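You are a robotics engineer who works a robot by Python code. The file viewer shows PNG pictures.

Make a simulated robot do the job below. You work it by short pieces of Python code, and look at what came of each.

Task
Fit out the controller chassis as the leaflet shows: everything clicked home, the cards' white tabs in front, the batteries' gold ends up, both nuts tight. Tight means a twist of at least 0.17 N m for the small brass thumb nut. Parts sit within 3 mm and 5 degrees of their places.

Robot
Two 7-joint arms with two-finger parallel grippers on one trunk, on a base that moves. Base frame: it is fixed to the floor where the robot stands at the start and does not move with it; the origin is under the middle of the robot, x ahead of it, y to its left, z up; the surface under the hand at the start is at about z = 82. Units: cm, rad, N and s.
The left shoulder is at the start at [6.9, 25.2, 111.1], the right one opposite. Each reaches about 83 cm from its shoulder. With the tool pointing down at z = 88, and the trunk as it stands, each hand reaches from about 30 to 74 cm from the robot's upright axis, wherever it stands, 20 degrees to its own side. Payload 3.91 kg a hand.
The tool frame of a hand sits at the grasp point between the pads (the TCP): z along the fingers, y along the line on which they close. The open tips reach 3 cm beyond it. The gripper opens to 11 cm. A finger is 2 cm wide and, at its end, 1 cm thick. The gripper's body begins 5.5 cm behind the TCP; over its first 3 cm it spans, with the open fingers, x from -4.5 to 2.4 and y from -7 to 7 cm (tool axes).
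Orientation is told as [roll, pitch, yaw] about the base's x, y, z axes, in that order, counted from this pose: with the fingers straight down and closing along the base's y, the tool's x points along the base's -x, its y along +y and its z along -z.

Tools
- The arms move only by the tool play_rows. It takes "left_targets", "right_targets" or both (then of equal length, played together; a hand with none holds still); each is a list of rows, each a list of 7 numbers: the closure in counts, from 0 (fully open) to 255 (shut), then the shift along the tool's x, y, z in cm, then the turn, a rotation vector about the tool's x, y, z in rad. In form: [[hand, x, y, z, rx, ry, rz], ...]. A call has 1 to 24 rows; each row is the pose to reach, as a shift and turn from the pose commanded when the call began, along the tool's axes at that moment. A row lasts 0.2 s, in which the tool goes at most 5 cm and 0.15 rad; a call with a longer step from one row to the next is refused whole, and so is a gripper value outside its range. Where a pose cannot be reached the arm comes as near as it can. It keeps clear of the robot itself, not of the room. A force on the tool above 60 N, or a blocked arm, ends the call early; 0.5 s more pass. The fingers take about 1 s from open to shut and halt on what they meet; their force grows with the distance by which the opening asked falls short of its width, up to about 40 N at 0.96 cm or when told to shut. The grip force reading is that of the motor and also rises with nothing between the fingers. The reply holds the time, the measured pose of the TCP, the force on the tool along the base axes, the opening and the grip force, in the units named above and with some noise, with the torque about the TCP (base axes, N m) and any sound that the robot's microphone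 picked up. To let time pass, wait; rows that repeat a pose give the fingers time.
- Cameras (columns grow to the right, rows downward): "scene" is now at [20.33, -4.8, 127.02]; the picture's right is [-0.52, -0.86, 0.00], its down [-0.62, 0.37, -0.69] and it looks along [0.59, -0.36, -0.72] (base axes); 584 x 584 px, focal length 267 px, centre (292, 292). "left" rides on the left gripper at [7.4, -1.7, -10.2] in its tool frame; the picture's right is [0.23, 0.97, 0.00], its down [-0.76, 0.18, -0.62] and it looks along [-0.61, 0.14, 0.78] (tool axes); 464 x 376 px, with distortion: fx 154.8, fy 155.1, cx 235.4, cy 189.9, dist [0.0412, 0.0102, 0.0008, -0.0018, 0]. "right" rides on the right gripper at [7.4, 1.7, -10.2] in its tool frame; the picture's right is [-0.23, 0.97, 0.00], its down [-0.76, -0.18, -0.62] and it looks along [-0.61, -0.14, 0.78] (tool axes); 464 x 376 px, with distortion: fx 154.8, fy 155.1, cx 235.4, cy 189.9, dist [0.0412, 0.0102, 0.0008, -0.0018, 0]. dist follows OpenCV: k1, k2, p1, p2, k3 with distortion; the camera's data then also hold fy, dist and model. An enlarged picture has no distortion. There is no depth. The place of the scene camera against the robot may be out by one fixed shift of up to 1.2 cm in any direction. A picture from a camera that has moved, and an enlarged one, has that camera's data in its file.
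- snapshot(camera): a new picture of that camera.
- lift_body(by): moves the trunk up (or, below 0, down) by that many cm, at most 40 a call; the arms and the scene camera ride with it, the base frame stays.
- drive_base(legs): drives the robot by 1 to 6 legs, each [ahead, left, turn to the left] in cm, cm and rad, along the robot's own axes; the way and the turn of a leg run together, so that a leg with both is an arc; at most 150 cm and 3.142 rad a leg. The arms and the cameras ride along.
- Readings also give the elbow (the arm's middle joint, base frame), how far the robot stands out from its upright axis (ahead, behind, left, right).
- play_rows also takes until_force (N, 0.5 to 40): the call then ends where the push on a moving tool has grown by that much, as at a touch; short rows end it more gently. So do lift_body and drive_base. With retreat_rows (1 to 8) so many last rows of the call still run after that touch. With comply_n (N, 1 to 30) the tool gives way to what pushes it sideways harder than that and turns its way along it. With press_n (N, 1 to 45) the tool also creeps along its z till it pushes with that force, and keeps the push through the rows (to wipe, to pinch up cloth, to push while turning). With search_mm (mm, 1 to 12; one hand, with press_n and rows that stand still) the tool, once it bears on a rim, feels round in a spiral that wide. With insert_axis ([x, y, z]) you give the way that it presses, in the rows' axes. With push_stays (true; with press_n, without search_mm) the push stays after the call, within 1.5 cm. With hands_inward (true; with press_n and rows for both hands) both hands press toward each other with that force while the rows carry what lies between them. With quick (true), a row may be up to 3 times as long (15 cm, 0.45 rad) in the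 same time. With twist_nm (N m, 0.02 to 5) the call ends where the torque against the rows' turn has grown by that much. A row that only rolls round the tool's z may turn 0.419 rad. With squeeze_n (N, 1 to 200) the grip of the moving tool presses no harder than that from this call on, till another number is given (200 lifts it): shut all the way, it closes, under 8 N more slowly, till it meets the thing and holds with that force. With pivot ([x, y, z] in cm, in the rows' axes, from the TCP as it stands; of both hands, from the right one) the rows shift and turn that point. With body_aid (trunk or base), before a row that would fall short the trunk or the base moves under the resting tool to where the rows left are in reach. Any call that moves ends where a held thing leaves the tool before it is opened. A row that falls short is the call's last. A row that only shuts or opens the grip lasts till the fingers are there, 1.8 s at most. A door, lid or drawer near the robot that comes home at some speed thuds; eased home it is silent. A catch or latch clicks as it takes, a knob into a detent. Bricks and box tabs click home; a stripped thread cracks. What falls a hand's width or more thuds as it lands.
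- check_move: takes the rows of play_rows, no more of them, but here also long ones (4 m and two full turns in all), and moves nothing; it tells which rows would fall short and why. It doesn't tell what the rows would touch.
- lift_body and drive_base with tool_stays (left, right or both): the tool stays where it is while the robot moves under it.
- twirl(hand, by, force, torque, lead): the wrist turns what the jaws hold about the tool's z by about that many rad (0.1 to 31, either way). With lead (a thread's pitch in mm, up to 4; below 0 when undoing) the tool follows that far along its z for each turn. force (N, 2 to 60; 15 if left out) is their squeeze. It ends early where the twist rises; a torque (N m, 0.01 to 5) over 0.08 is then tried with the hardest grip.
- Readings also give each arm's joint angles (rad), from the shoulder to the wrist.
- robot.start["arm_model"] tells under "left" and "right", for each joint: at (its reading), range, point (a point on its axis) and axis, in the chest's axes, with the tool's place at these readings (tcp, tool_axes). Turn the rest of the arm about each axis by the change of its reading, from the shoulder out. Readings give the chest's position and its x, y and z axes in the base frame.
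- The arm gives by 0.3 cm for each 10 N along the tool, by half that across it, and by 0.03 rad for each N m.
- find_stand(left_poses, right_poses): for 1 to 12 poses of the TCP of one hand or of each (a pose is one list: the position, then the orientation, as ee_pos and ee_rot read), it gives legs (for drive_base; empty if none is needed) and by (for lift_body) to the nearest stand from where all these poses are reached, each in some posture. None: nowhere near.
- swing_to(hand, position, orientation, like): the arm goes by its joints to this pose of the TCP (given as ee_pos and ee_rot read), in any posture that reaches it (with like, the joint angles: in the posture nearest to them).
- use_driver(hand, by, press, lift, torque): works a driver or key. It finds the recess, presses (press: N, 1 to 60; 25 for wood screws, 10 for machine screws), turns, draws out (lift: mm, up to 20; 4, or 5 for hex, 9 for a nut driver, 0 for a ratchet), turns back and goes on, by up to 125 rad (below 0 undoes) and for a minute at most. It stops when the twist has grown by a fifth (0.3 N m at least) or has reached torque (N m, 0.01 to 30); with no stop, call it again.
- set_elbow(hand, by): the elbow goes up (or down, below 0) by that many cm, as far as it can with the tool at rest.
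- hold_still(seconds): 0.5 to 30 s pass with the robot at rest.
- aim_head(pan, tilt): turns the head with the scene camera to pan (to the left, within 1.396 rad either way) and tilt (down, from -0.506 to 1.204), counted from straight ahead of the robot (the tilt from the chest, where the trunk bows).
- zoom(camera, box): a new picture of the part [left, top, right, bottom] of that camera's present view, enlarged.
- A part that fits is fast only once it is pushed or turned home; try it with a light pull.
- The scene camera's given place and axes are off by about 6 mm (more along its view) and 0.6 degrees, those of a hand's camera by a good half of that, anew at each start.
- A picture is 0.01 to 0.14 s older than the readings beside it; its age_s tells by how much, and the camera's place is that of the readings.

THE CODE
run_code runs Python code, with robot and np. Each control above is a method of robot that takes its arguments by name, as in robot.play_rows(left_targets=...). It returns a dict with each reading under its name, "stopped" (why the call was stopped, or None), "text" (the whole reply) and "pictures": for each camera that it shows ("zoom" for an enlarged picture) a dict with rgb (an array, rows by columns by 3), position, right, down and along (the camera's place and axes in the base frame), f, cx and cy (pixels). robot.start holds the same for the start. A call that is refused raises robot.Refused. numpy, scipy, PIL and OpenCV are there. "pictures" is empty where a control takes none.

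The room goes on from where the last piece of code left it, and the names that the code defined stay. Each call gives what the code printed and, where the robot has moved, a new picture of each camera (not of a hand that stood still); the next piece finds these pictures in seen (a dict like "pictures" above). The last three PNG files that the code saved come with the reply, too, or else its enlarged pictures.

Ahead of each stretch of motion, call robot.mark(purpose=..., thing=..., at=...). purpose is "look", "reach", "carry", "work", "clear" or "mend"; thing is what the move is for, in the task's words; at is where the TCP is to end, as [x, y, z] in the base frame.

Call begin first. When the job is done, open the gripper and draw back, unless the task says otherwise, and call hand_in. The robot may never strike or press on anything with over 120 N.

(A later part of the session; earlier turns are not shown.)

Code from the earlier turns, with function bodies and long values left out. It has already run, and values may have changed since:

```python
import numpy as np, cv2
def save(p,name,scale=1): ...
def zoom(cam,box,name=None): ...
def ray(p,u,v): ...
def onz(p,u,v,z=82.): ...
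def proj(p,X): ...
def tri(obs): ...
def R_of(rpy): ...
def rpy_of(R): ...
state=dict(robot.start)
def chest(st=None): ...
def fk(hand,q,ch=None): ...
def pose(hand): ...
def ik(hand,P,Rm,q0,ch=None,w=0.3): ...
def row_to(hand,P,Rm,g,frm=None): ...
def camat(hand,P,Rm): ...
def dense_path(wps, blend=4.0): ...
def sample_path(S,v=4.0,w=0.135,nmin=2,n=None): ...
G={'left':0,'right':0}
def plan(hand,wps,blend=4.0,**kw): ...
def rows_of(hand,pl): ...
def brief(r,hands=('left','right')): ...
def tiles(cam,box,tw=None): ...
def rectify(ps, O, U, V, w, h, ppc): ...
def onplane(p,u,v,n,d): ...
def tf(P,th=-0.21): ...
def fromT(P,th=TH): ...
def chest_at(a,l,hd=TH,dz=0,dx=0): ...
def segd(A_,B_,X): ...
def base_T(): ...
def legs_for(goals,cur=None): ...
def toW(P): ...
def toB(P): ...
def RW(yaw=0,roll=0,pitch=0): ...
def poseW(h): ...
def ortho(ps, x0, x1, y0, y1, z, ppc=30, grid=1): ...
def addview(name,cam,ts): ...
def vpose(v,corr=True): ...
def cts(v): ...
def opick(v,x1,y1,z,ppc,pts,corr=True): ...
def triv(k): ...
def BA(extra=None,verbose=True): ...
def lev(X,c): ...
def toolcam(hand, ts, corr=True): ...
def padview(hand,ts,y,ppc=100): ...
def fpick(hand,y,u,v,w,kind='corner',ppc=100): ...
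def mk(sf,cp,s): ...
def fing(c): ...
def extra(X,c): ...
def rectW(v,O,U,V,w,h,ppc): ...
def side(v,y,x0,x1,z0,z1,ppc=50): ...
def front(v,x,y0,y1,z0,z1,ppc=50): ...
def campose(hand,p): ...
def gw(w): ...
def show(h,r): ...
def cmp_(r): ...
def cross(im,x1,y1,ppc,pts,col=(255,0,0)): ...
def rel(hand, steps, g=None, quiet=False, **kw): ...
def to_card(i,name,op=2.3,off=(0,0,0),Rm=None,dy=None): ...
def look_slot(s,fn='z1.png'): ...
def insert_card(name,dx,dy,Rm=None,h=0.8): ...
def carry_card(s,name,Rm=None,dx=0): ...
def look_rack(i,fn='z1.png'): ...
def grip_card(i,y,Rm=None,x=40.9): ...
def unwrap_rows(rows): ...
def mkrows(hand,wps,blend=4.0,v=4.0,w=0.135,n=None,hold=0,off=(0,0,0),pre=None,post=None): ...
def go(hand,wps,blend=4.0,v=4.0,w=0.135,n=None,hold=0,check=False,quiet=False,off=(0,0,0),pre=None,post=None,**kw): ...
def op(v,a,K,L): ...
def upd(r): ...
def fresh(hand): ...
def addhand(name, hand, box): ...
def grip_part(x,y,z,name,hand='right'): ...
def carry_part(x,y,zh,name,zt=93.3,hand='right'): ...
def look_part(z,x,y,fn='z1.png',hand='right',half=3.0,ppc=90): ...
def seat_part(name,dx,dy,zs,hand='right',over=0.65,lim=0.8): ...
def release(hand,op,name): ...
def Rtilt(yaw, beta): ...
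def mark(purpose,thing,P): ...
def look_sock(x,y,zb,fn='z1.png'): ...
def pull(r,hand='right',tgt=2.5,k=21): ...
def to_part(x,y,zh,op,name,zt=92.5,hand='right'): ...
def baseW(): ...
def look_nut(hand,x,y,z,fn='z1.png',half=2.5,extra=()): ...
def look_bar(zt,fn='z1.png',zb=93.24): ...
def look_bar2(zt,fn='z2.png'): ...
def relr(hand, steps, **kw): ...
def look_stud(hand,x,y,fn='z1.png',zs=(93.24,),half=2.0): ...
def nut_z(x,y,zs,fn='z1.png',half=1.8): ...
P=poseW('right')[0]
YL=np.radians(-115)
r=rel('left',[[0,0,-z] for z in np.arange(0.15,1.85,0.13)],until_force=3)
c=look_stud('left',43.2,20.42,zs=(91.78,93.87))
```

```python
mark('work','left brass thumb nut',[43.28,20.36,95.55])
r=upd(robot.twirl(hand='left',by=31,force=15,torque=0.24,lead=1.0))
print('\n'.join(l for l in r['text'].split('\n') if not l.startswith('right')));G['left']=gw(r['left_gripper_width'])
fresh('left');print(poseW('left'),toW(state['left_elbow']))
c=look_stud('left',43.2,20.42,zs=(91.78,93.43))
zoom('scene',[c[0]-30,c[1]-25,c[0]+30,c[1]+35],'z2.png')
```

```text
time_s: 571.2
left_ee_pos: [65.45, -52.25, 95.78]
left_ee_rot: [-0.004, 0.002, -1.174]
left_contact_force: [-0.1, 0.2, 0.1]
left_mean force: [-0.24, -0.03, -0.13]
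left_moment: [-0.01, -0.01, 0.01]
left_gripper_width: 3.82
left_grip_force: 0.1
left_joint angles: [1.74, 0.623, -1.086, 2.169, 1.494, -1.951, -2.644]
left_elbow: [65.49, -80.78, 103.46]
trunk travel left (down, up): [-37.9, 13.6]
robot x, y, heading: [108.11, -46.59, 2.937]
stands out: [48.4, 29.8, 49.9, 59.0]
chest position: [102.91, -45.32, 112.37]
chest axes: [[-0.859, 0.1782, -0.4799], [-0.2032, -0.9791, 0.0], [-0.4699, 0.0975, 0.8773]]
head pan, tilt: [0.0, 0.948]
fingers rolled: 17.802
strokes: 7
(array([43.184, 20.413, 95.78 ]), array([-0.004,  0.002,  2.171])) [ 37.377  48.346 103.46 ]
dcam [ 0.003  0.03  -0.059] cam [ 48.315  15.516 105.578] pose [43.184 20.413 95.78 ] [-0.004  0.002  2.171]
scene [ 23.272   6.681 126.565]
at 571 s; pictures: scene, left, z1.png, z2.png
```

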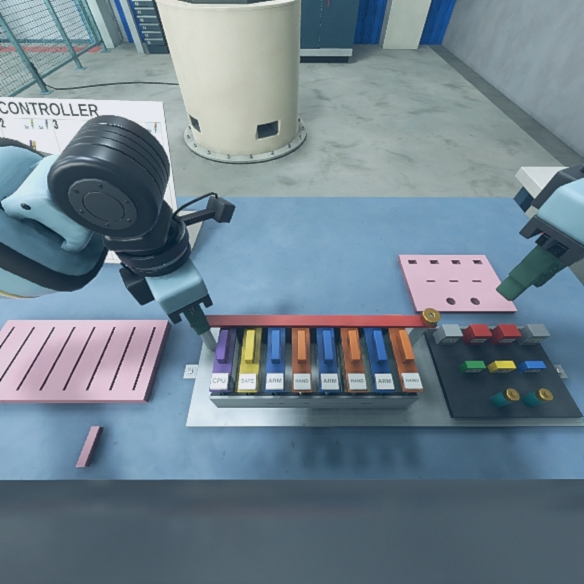

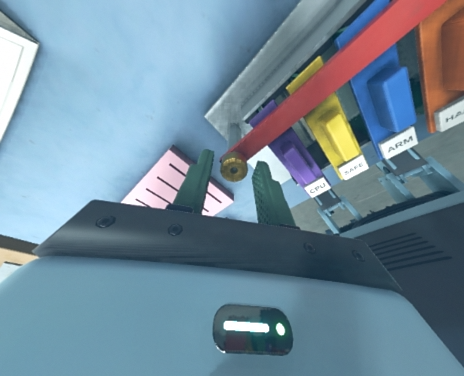

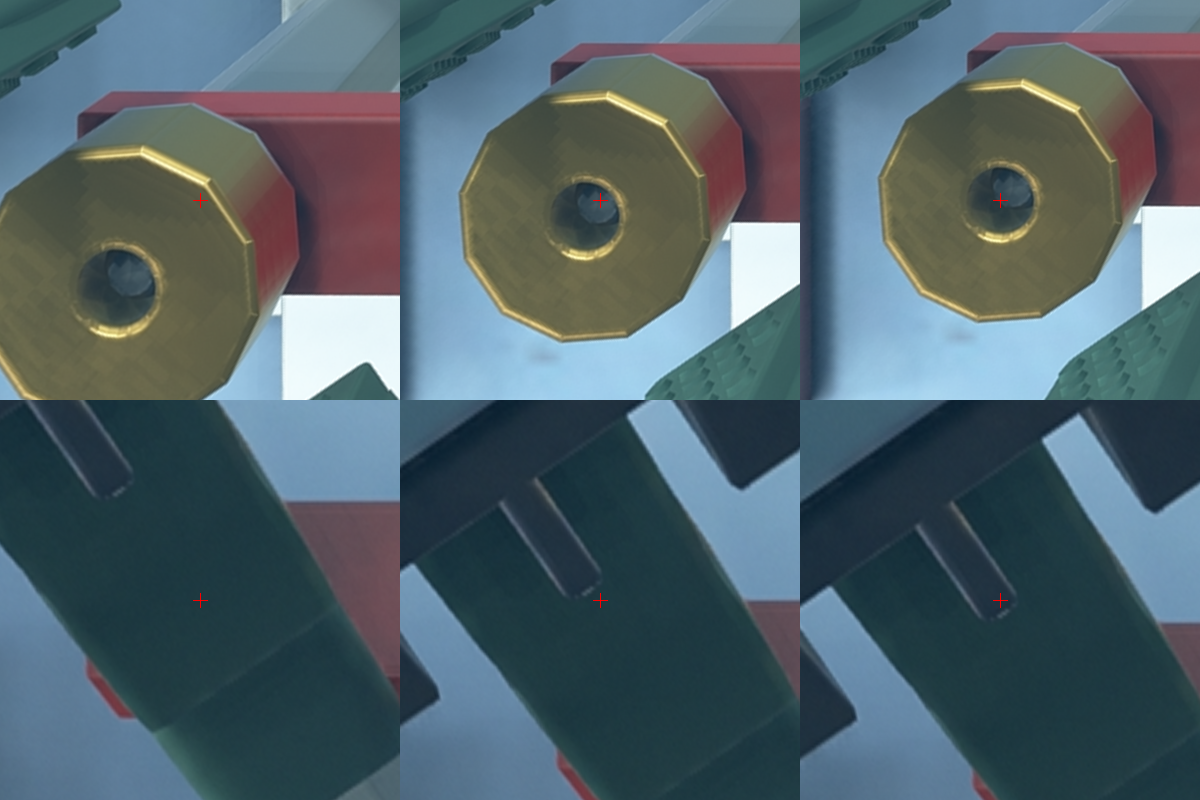

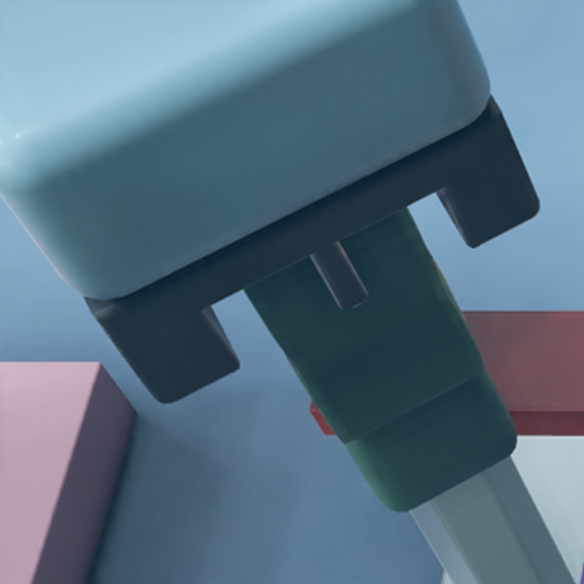

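```python
print(r['stopped'])
r=upd(robot.twirl(hand='left',by=20,force=15,torque=0.24,lead=1.0))
print('\n'.join(l for l in r['text'].split('\n') if not l.startswith('right')));G['left']=gw(r['left_gripper_width'])
fresh('left');print(poseW('left'),toW(state['left_elbow']))
c=look_stud('left',43.2,20.42,zs=(91.78,93.43))
zoom('scene',[c[0]-30,c[1]-25,c[0]+30,c[1]+35],'z2.png')
```

```text
None
time_s: 628.3
left_ee_pos: [65.38, -52.16, 95.72]
left_ee_rot: [0.003, 0.001, 1.04]
left_contact_force: [0.4, -0.1, 0.6]
left_mean force: [-0.06, 0.06, -0.31]
left_moment: [-0.01, -0.02, 0.03]
left_gripper_width: 3.84
left_grip_force: 0.0
left_joint angles: [1.686, 0.597, -1.028, 2.169, 1.468, -2.005, -0.436]
left_elbow: [65.52, -80.48, 101.7]
trunk travel left (down, up): [-37.9, 13.6]
robot x, y, heading: [108.11, -46.59, 2.937]
stands out: [46.4, 29.8, 49.3, 59.0]
chest position: [102.91, -45.32, 112.37]
chest axes: [[-0.859, 0.1782, -0.4799], [-0.2032, -0.9791, 0.0], [-0.4699, 0.0975, 0.8773]]
head pan, tilt: [0.0, 0.948]
fingers rolled: 10.297
strokes: 6
stopped: the twist at the wrist rose to the torque asked for
(array([43.271, 20.339, 95.72 ]), array([ 0.003,  0.001, -1.898])) [ 37.408  48.046 101.7  ]
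dcam [-0.122  0.002 -0.217] cam [ 44.068  27.442 105.479] pose [43.271 20.339 95.72 ] [ 0.003  0.001 -1.898]
scene [ 23.272   6.681 126.565]
at 628 s; pictures: scene, left, z1.png, z2.png
```

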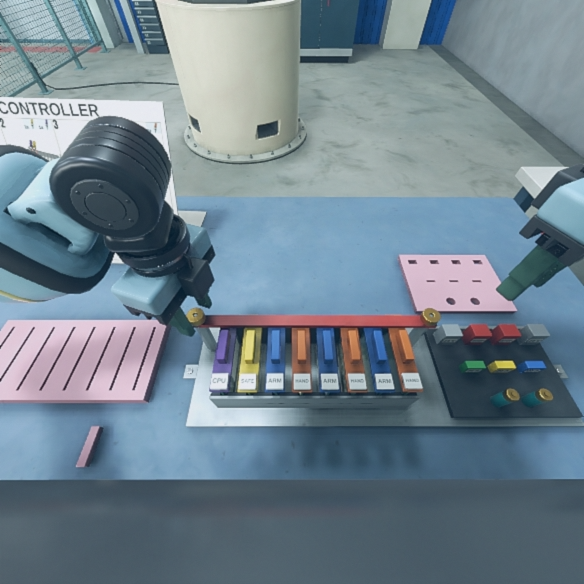

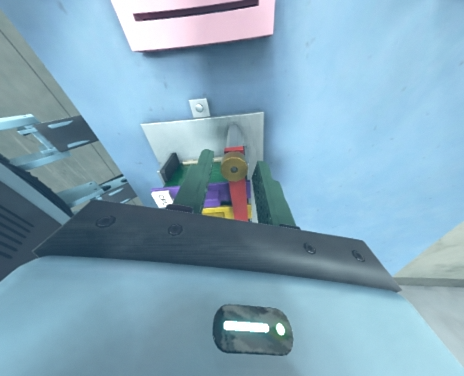

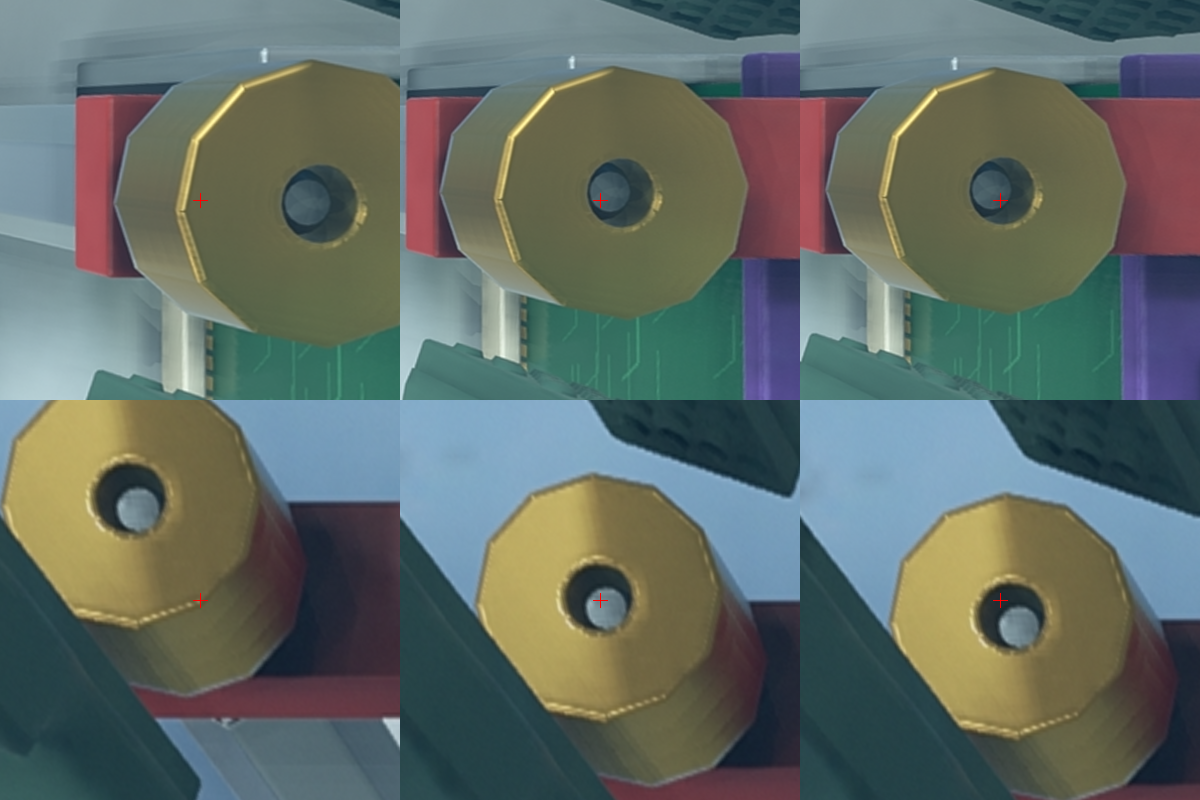

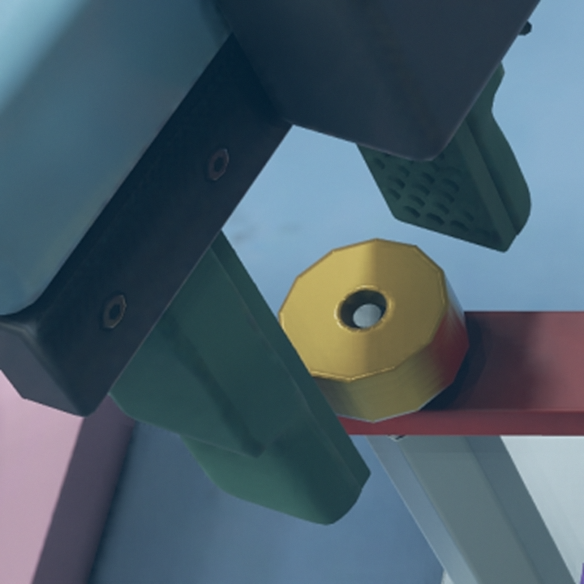

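```python
def nut_ang(v,x,y,z,half=1.6):
    return ortho(cts(v),x-half,x+half+1e-4,y-half,y+half+1e-4,z,150,grid=0)
before=nut_ang('Sa',43.2,20.42,93.45)
mark('work','left brass thumb nut',poseW('left')[0])
r=relr('left',[[0,0,-0.05,0,0,0.14,gw(3.1)],[0,0,-0.05,0,0,0.14,255],[0,0,-0.05,0,0,0.14,255]],squeeze_n=200)
print(r['left_moment'],r['left_grip_force'])
m0=r['left_moment'][2]
r=relr('left',[[0,0,0,0,0,-0.008*(i+1)] for i in range(20)],twist_nm=float(np.clip(0.2-m0,0.05,0.3)))
print('\n'.join(l for l in r['text'].split('\n') if not l.startswith('right')))
nut_z(43.2,20.42,(93.45,),'z2.png')
save(np.hstack([before,nut_ang('Sa',43.2,20.42,93.45)]),'z1.png')
```

```text
t 629.2 left W [43.27 20.33 95.7 ] rpy [ 0.005  0.    -1.757] F [0.095 0.53  2.9  ] M [ 0.004 -0.071 -0.12 ] w 2.27 gf 40.0 | stopped: None
[0.01, 0.07, -0.12] 40.0
t 634.9 left W [43.27 20.32 95.69] rpy [ 0.002 -0.004 -1.907] F [ 0.863 -3.191  0.3  ] M [0.017 0.116 0.2  ] w 2.19 gf 40.0 | stopped: None
time_s: 634.9
left_ee_pos: [65.39, -52.14, 95.69]
left_ee_rot: [0.002, -0.004, 1.031]
left_contact_force: [-0.2, 3.3, 0.3]
left_moment: [-0.04, -0.11, 0.2]
left_gripper_width: 2.19
left_grip_force: 40.0
left_joint angles: [1.948, 0.689, -1.328, 2.168, 1.583, -1.754, -0.438]
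left_elbow: [65.58, -82.71, 108.93]
left joints allow a turn about the tool's z of: [2.443, -3.316]
trunk travel left (down, up): [-37.9, 13.6]
robot x, y, heading: [108.11, -46.58, 2.937]
stands out: [46.4, 29.8, 51.0, 59.1]
chest position: [102.78, -45.29, 112.49]
chest axes: [[-0.8595, 0.1783, -0.479], [-0.2032, -0.9791, 0.0003], [-0.469, 0.0976, 0.8778]]
head pan, tilt: [0.0, 0.948]
scene [ 23.251   6.636 126.645]
at 635 s; pictures: scene, left, z2.png, z1.png
```

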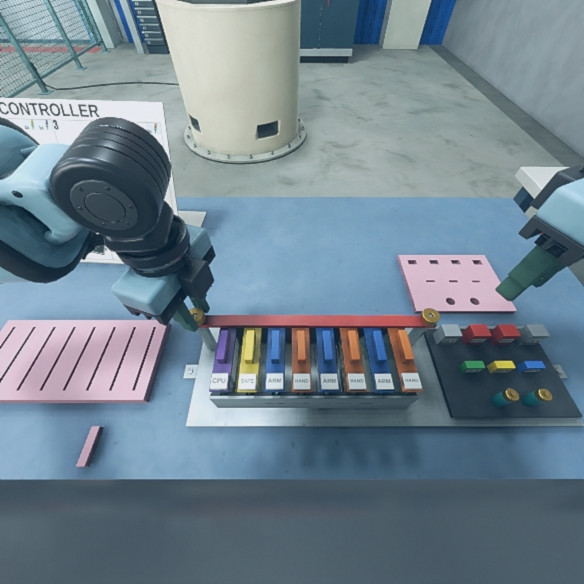

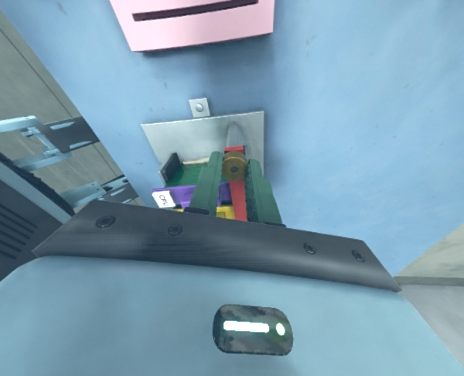

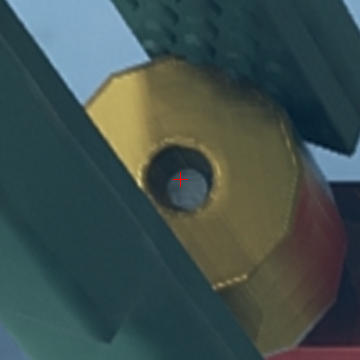

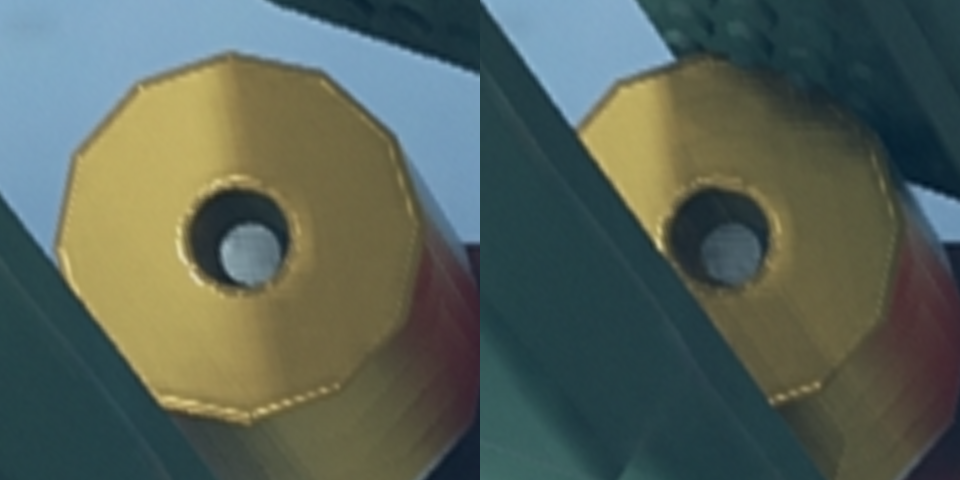

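```python
ms=[]
for i in range(6):
    s=robot.snapshot(camera='left');ms.append(s.get('left_moment'))
print(ms)
b=ortho(cts('La'),41.67,44.87,18.6,21.8,93.43,150,grid=0)
addhand('Lb','left',[200,110,270,195])
a=ortho(cts('Lb'),41.67,44.87,18.6,21.8,93.43,150,grid=0)
def br(im): 
    im=im.astype(float);return np.clip(255*(im/np.percentile(im,99))**0.8,0,255).astype(np.uint8)
save(np.hstack([br(b),br(a)]),'z1.png',1.5)
```

```text
[None, None, None, None, None, None]
at 635 s; pictures: z1.png
```

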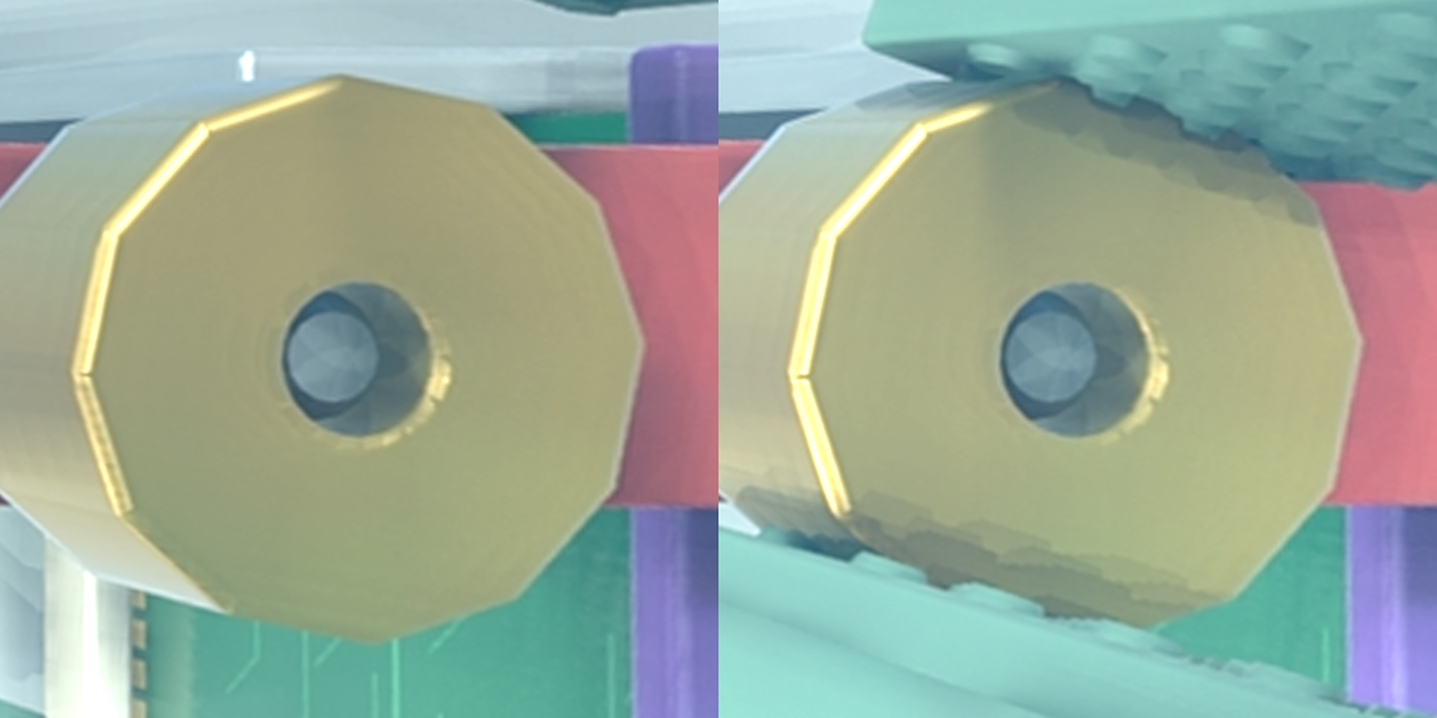

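```python
r=release('left',3.8,'left brass thumb nut')
assert r['left_gripper_width']>3.5
fresh('left');P=poseW('left')[0]
mark('clear','left brass thumb nut',[42,28,105])
r=go('left',[([P[0],P[1],100],None),([42,28,105],None)],blend=3)
addview('Sa','scene',tiles('scene',[400,285,465,350]));beforeR=nut_ang('Sa',43.2,-13.75,93.43)
save(beforeR,'z2.png')
mark('reach','right brass thumb nut',[43.2,-13.8,95.45])
r=go('right',[([43.25,-13.8,100.5],RW(np.radians(22.5))),([43.25,-13.8,97.2],None)],blend=2.5,v=3.5)
c=look_stud('right',43.2,-13.75,zs=(91.78,93.5))
```

```text
t 635.7 left W [43.17 20.44 95.58] rpy [ 0.    -0.004 -1.916] F [-0.395  0.429  0.2  ] M [ 0.031 -0.004 -0.02 ] w 3.82 gf 0.1 | stopped: None
t 637.2 left W [ 41.96  27.91 105.24] rpy [ 0.005  0.001 -1.917] F [ 0.236 -0.155  0.8  ] M [-0.026  0.025 -0.02 ] w 3.82 gf 0.0 | stopped: None
   cam-pose [ 41.963  27.911 105.24 ] [ 0.005  0.001 -1.917]
t 638.6 right W [ 43.26 -13.84  97.06] rpy [-0.002   0.      0.3962] F [-0.02   0.098  0.7  ] M [ 0.033 -0.014 -0.01 ] w 3.6 gf 0.1 | stopped: None
   cam-pose [ 43.262 -13.838  97.06 ] [-0.002  0.     0.396]
dcam [ 0.098 -0.013  0.013] cam [ 36.371 -14.785 106.587] pose [ 43.262 -13.838  97.06 ] [-0.002  0.     0.396]
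scene [ 23.302   6.687 126.485]
at 639 s; pictures: scene, right, left, z2.png, z1.png
```

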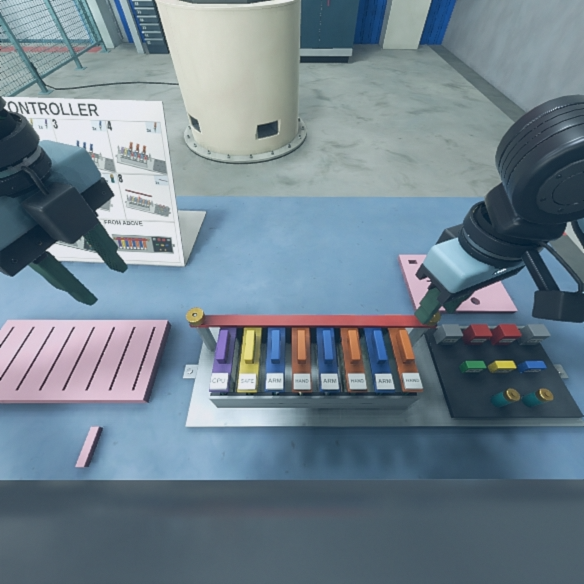

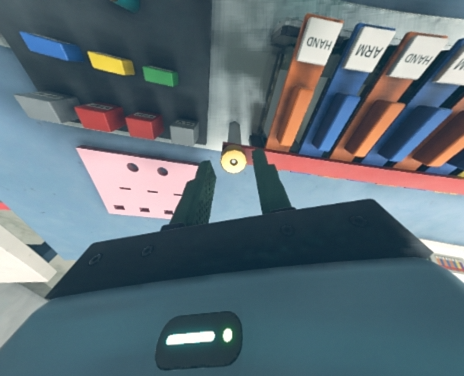

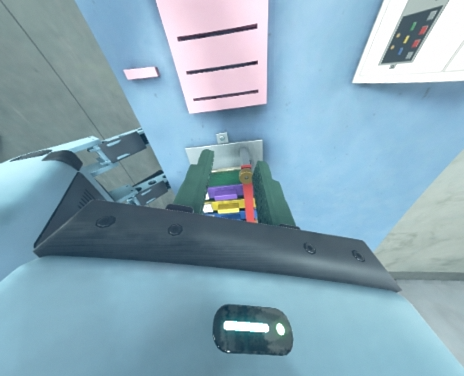

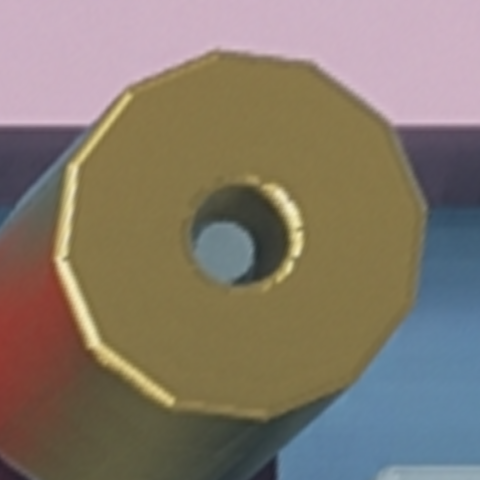

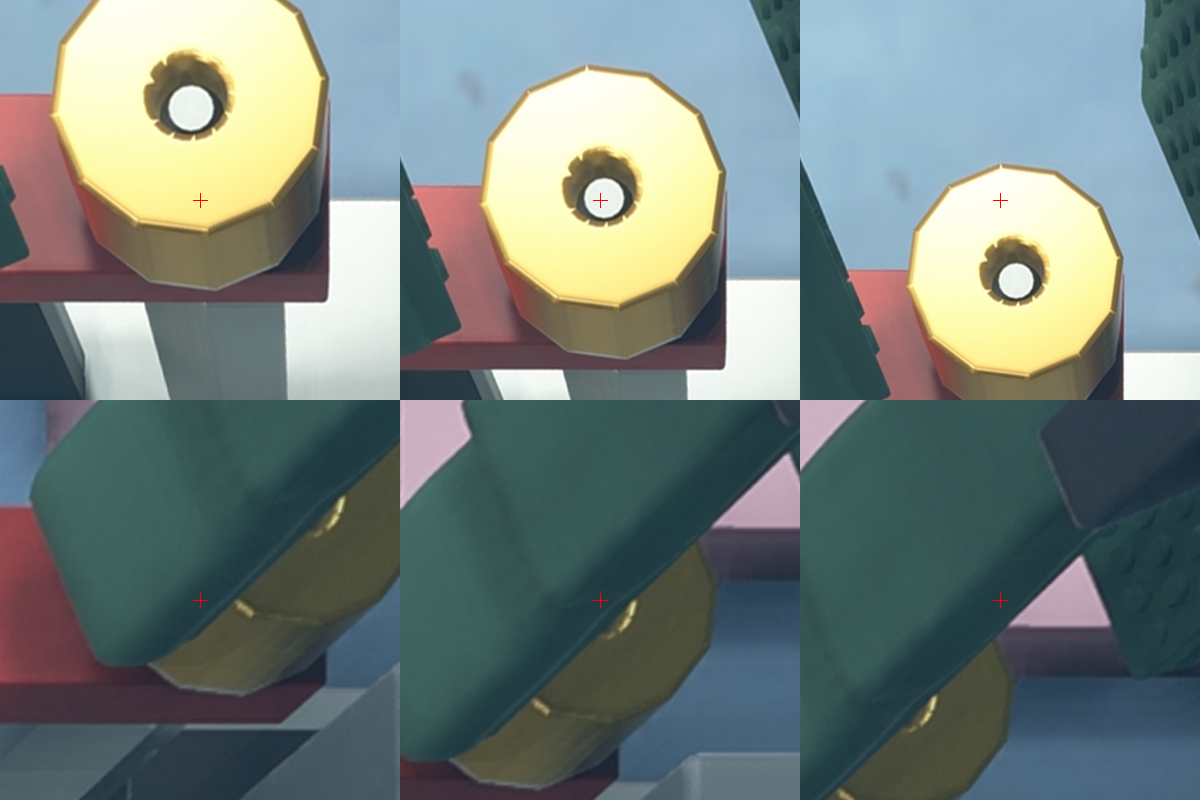

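```python
bR=ortho(cts('Ra'),41.73,44.93,-15.39,-12.19,93.5,150,grid=0)
r=rel('right',[[0.07,0.05,-0.9,gw(3.4)],[0.07,0.05,-1.62,gw(3.2)],[0.07,0.05,-1.62,gw(3.1)]])
mark('work','right brass thumb nut',poseW('right')[0])
r=rel('right',[[0,0,0,255]]*2,squeeze_n=200)
m0=r['right_moment'][2];print(m0)
r=relr('right',[[0,0,0,0,0,-0.01*(i+1)] for i in range(16)],twist_nm=float(np.clip(0.21-m0,0.05,0.3)))
print('\n'.join(l for l in r['text'].split('\n') if not l.startswith('left')))
addhand('Rb','right',[200,110,270,195])
a=ortho(cts('Rb'),41.73,44.93,-15.39,-12.19,93.5,150,grid=0)
save(np.hstack([bR,a]),'z1.png',1.5)
```

```text
t 640.1 right W [ 43.16 -13.76  95.63] rpy [-0.002   0.      0.3962] F [-0.064  0.804  0.1  ] M [-0.012  0.008  0.   ] w 3.11 gf 0.0 | stopped: None
t 640.9 right W [ 43.36 -13.87  95.48] rpy [-0.004   0.      0.3982] F [ 1.41  -2.874  0.   ] M [ 0.084 -0.013  0.06 ] w 2.28 gf 39.7 | stopped: None
0.06
t 641.7 right W [ 43.36 -13.87  95.48] rpy [-0.001   0.001   0.4042] F [ 0.763  0.26  -0.1  ] M [-0.139 -0.019  0.09 ] w 2.27 gf 40.4 | stopped: stopped in row 2 (right hand): the torque grew by the amount asked; the commanded pose is now the measured one
  | stopped in row 2 (right hand): the torque grew by the amount asked; the commanded pose is now the measured one
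time_s: 641.7
right_ee_pos: [72.21, -18.64, 95.48]
right_ee_rot: [-0.001, 0.001, -2.941]
right_contact_force: [-0.8, -0.1, -0.1]
right_moment: [0.14, -0.01, 0.09]
right_gripper_width: 2.27
right_grip_force: 40.4
right_joint angles: [1.991, 0.871, -1.37, 2.215, 1.611, -1.714, 0.937]
right_elbow: [87.73, 7.98, 110.1]
right joints allow a turn about the tool's z of: [1.92, -3.84]
trunk travel left (down, up): [-37.8, 13.6]
robot x, y, heading: [108.11, -46.59, 2.937]
stands out: [45.2, 29.9, 56.7, 55.6]
chest position: [102.72, -45.19, 112.33]
chest axes: [[-0.8586, 0.178, -0.4808], [-0.2031, -0.9792, 0.0], [-0.4707, 0.0977, 0.8769]]
head pan, tilt: [0.0, 0.948]
stopped in row 2 (right hand): the torque grew by the amount asked; the commanded pose is now the measured one
at 642 s; pictures: scene, right, z1.png
```

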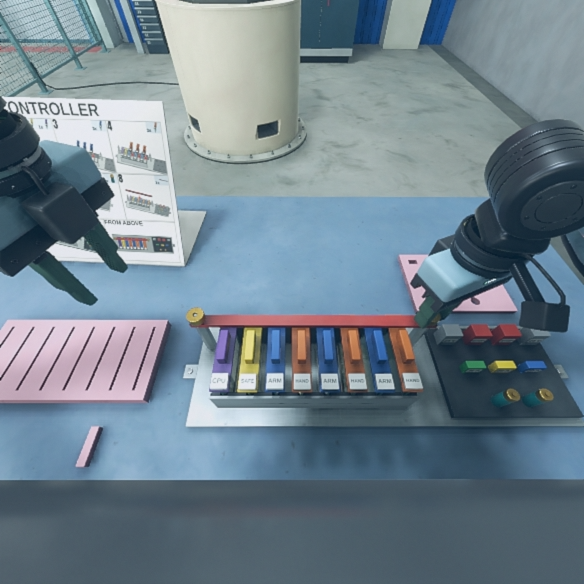

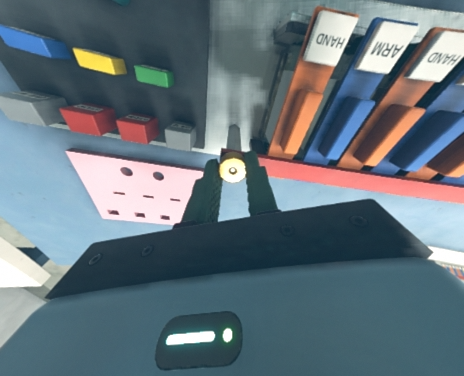

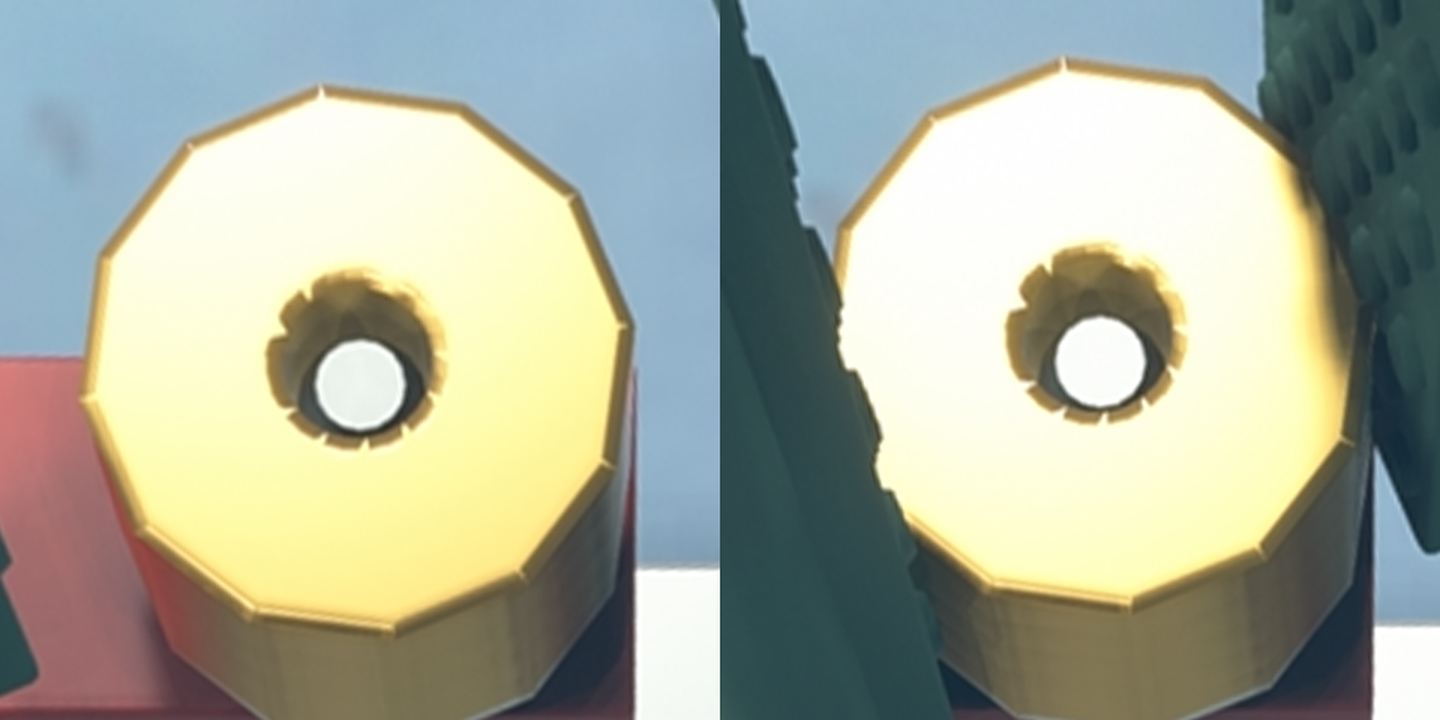

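```python
r=relr('right',[[0,0,0,0,0,-0.004*(i+1)] for i in range(12)],twist_nm=0.16)
print(r['right_moment'])
addhand('Rb','right',[200,110,270,195])
a=ortho(cts('Rb'),41.73,44.93,-15.39,-12.19,93.5,150,grid=0)
save(np.hstack([bR,a]),'z1.png',1.5)
```

```text
t 642.9 right W [ 43.36 -13.87  95.48] rpy [-0.001  -0.001   0.4002] F [0.665 0.239 0.5  ] M [-0.065 -0.034  0.09 ] w 2.27 gf 39.9 | stopped: stopped in row 4 (right hand): the torque grew by the amount asked; the commanded pose is now the measured one
  | stopped in row 4 (right hand): the torque grew by the amount asked; the commanded pose is now the measured one
[0.07, 0.02, 0.09]
at 643 s; pictures: scene, z1.png
```

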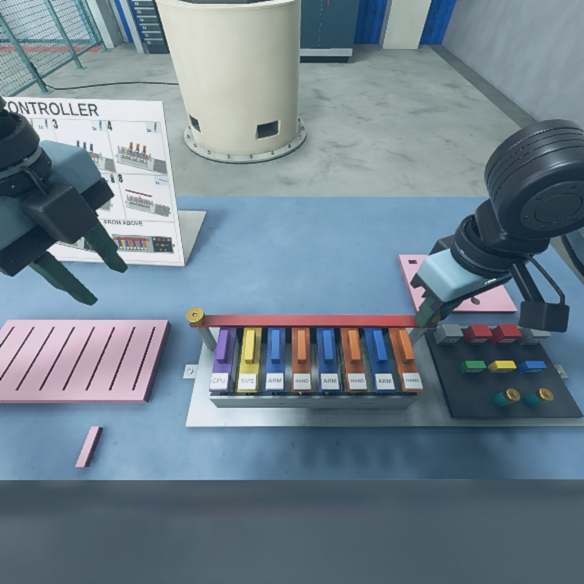

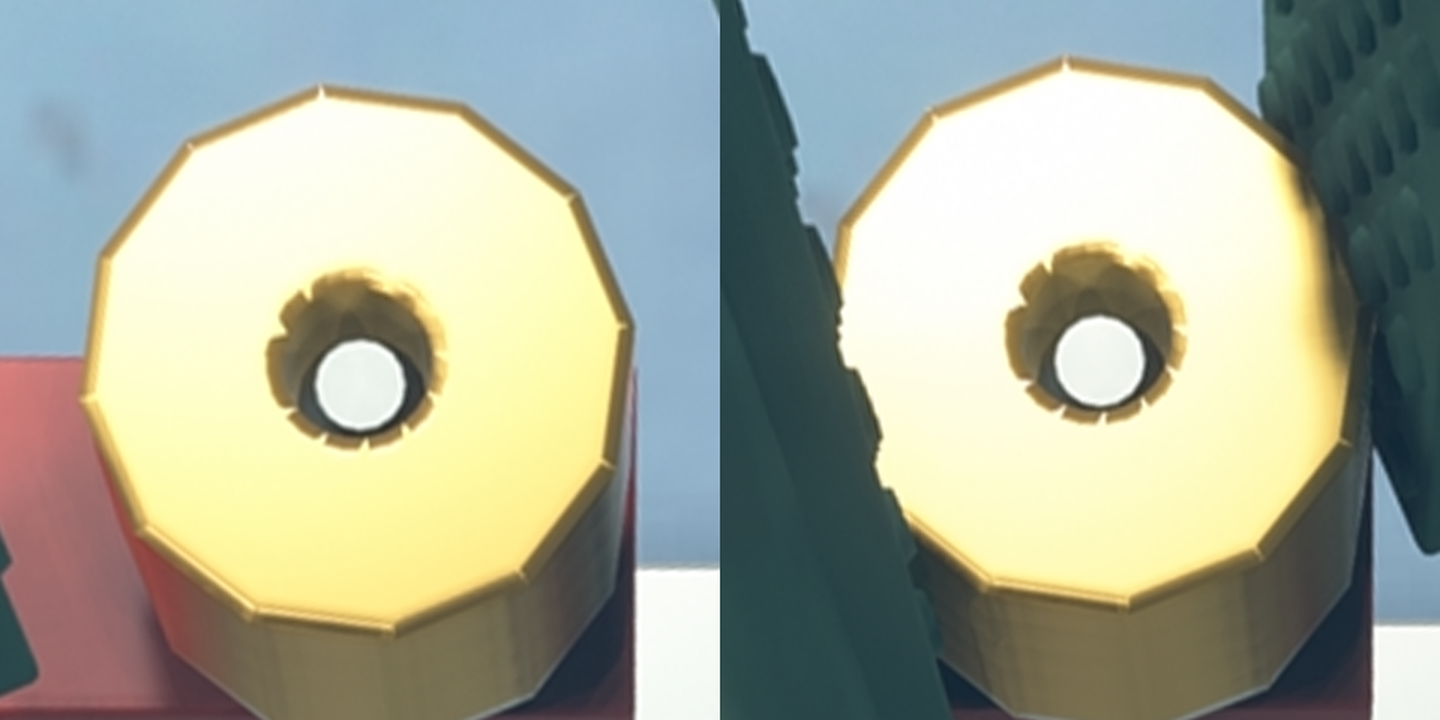

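```python
r=relr('right',[[0,0,0,0,0,-a_] for a_ in (0.004,0.008,0.011,0.011,0.011,0.011)],twist_nm=0.3)
print(r['right_moment'],r['text'].split('\n')[-1])
addhand('Rb','right',[200,110,270,195])
a=ortho(cts('Rb'),41.73,44.93,-15.39,-12.19,93.5,150,grid=0)
save(np.hstack([bR,a]),'z1.png',1.5)
```

```text
t 645.0 right W [ 43.36 -13.87  95.48] rpy [-0.002   0.002   0.3952] F [-0.743 -0.358 -0.3  ] M [-0.111 -0.054  0.19 ] w 2.27 gf 39.7 | stopped: None
[0.12, 0.03, 0.19] head pan, tilt: [0.0, 0.948]
at 645 s; pictures: scene, z1.png
```

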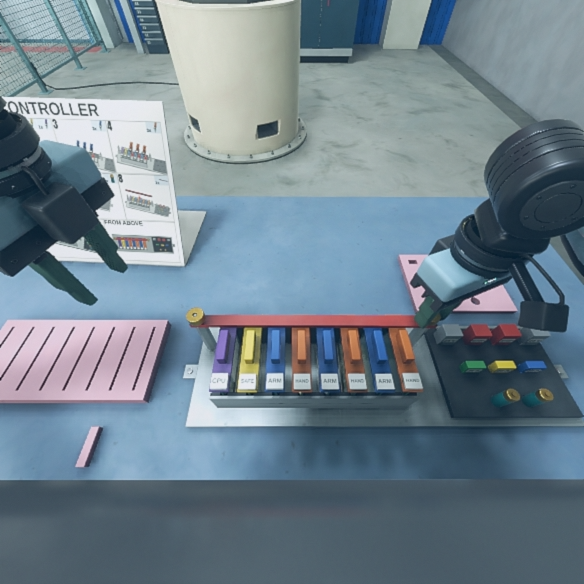

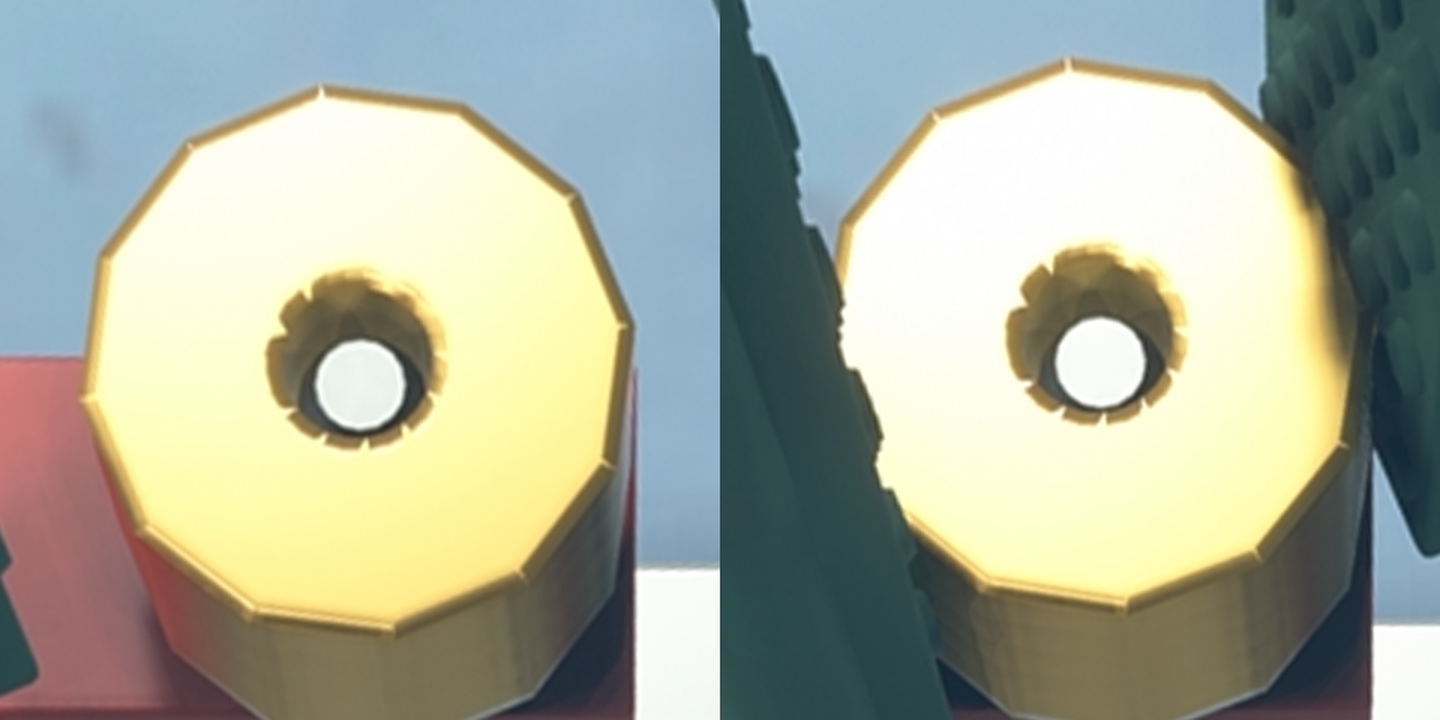

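```python
r=relr('right',[[0,0,0,0,0,-a_] for a_ in (0.004,0.008,0.011,0.011,0.011,0.011)],twist_nm=0.16)
print(r['right_moment'],r['text'].split('\n')[-1])
addhand('Rb','right',[200,110,270,195])
a2=ortho(cts('Rb'),41.73,44.93,-15.39,-12.19,93.5,150,grid=0)
save(np.hstack([a,a2]),'z1.png',1.5)
```

```text
t 646.0 right W [ 43.36 -13.87  95.48] rpy [-0.002   0.003   0.3872] F [-0.236  0.155  1.1  ] M [-0.002  0.01   0.02 ] w 2.27 gf 39.8 | stopped: stopped in row 3 (right hand): the torque grew by the amount asked; the commanded pose is now the measured one
  | stopped in row 3 (right hand): the torque grew by the amount asked; the commanded pose is now the measured one
[0.0, -0.01, 0.02] stopped in row 3 (right hand): the torque grew by the amount asked; the commanded pose is now the measured one
at 646 s; pictures: scene, z1.png
```

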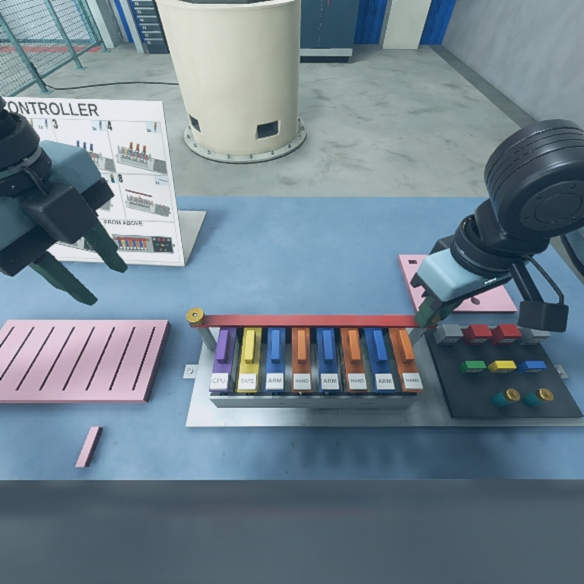

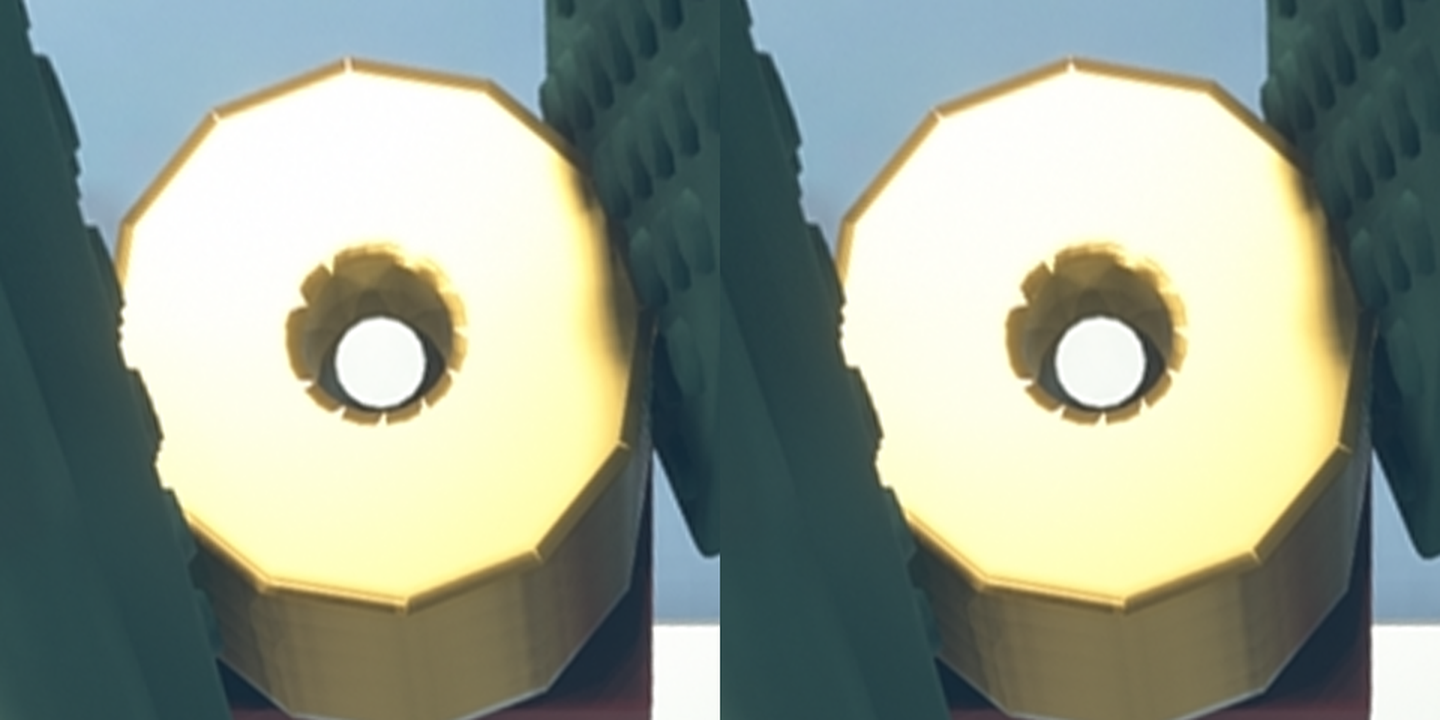

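```python
def snug(hand,ang,guard=0.4):
    n=max(3,int(np.ceil(ang/0.012)))
    r=relr(hand,[[0,0,0,0,0,-ang*(i+1)/n] for i in range(n)]+[[0,0,0,0,0,-ang]]*2,twist_nm=guard)
    print(r[hand+'_moment'],r['text'].split('\n')[-1]);return r
r=snug('right',0.06)
addhand('Rb','right',[200,110,270,195])
a3=ortho(cts('Rb'),41.73,44.93,-15.39,-12.19,93.5,150,grid=0)
save(np.hstack([a2,a3]),'z1.png',1.5)
```

```text
t 648.7 right W [ 43.36 -13.87  95.47] rpy [-0.002   0.001   0.3332] F [ 0.473 -0.311 -0.7  ] M [0.172 0.056 0.24 ] w 2.27 gf 40.2 | stopped: None
[-0.18, -0.02, 0.24] head pan, tilt: [0.0, 0.948]
at 649 s; pictures: scene, right, z1.png
```

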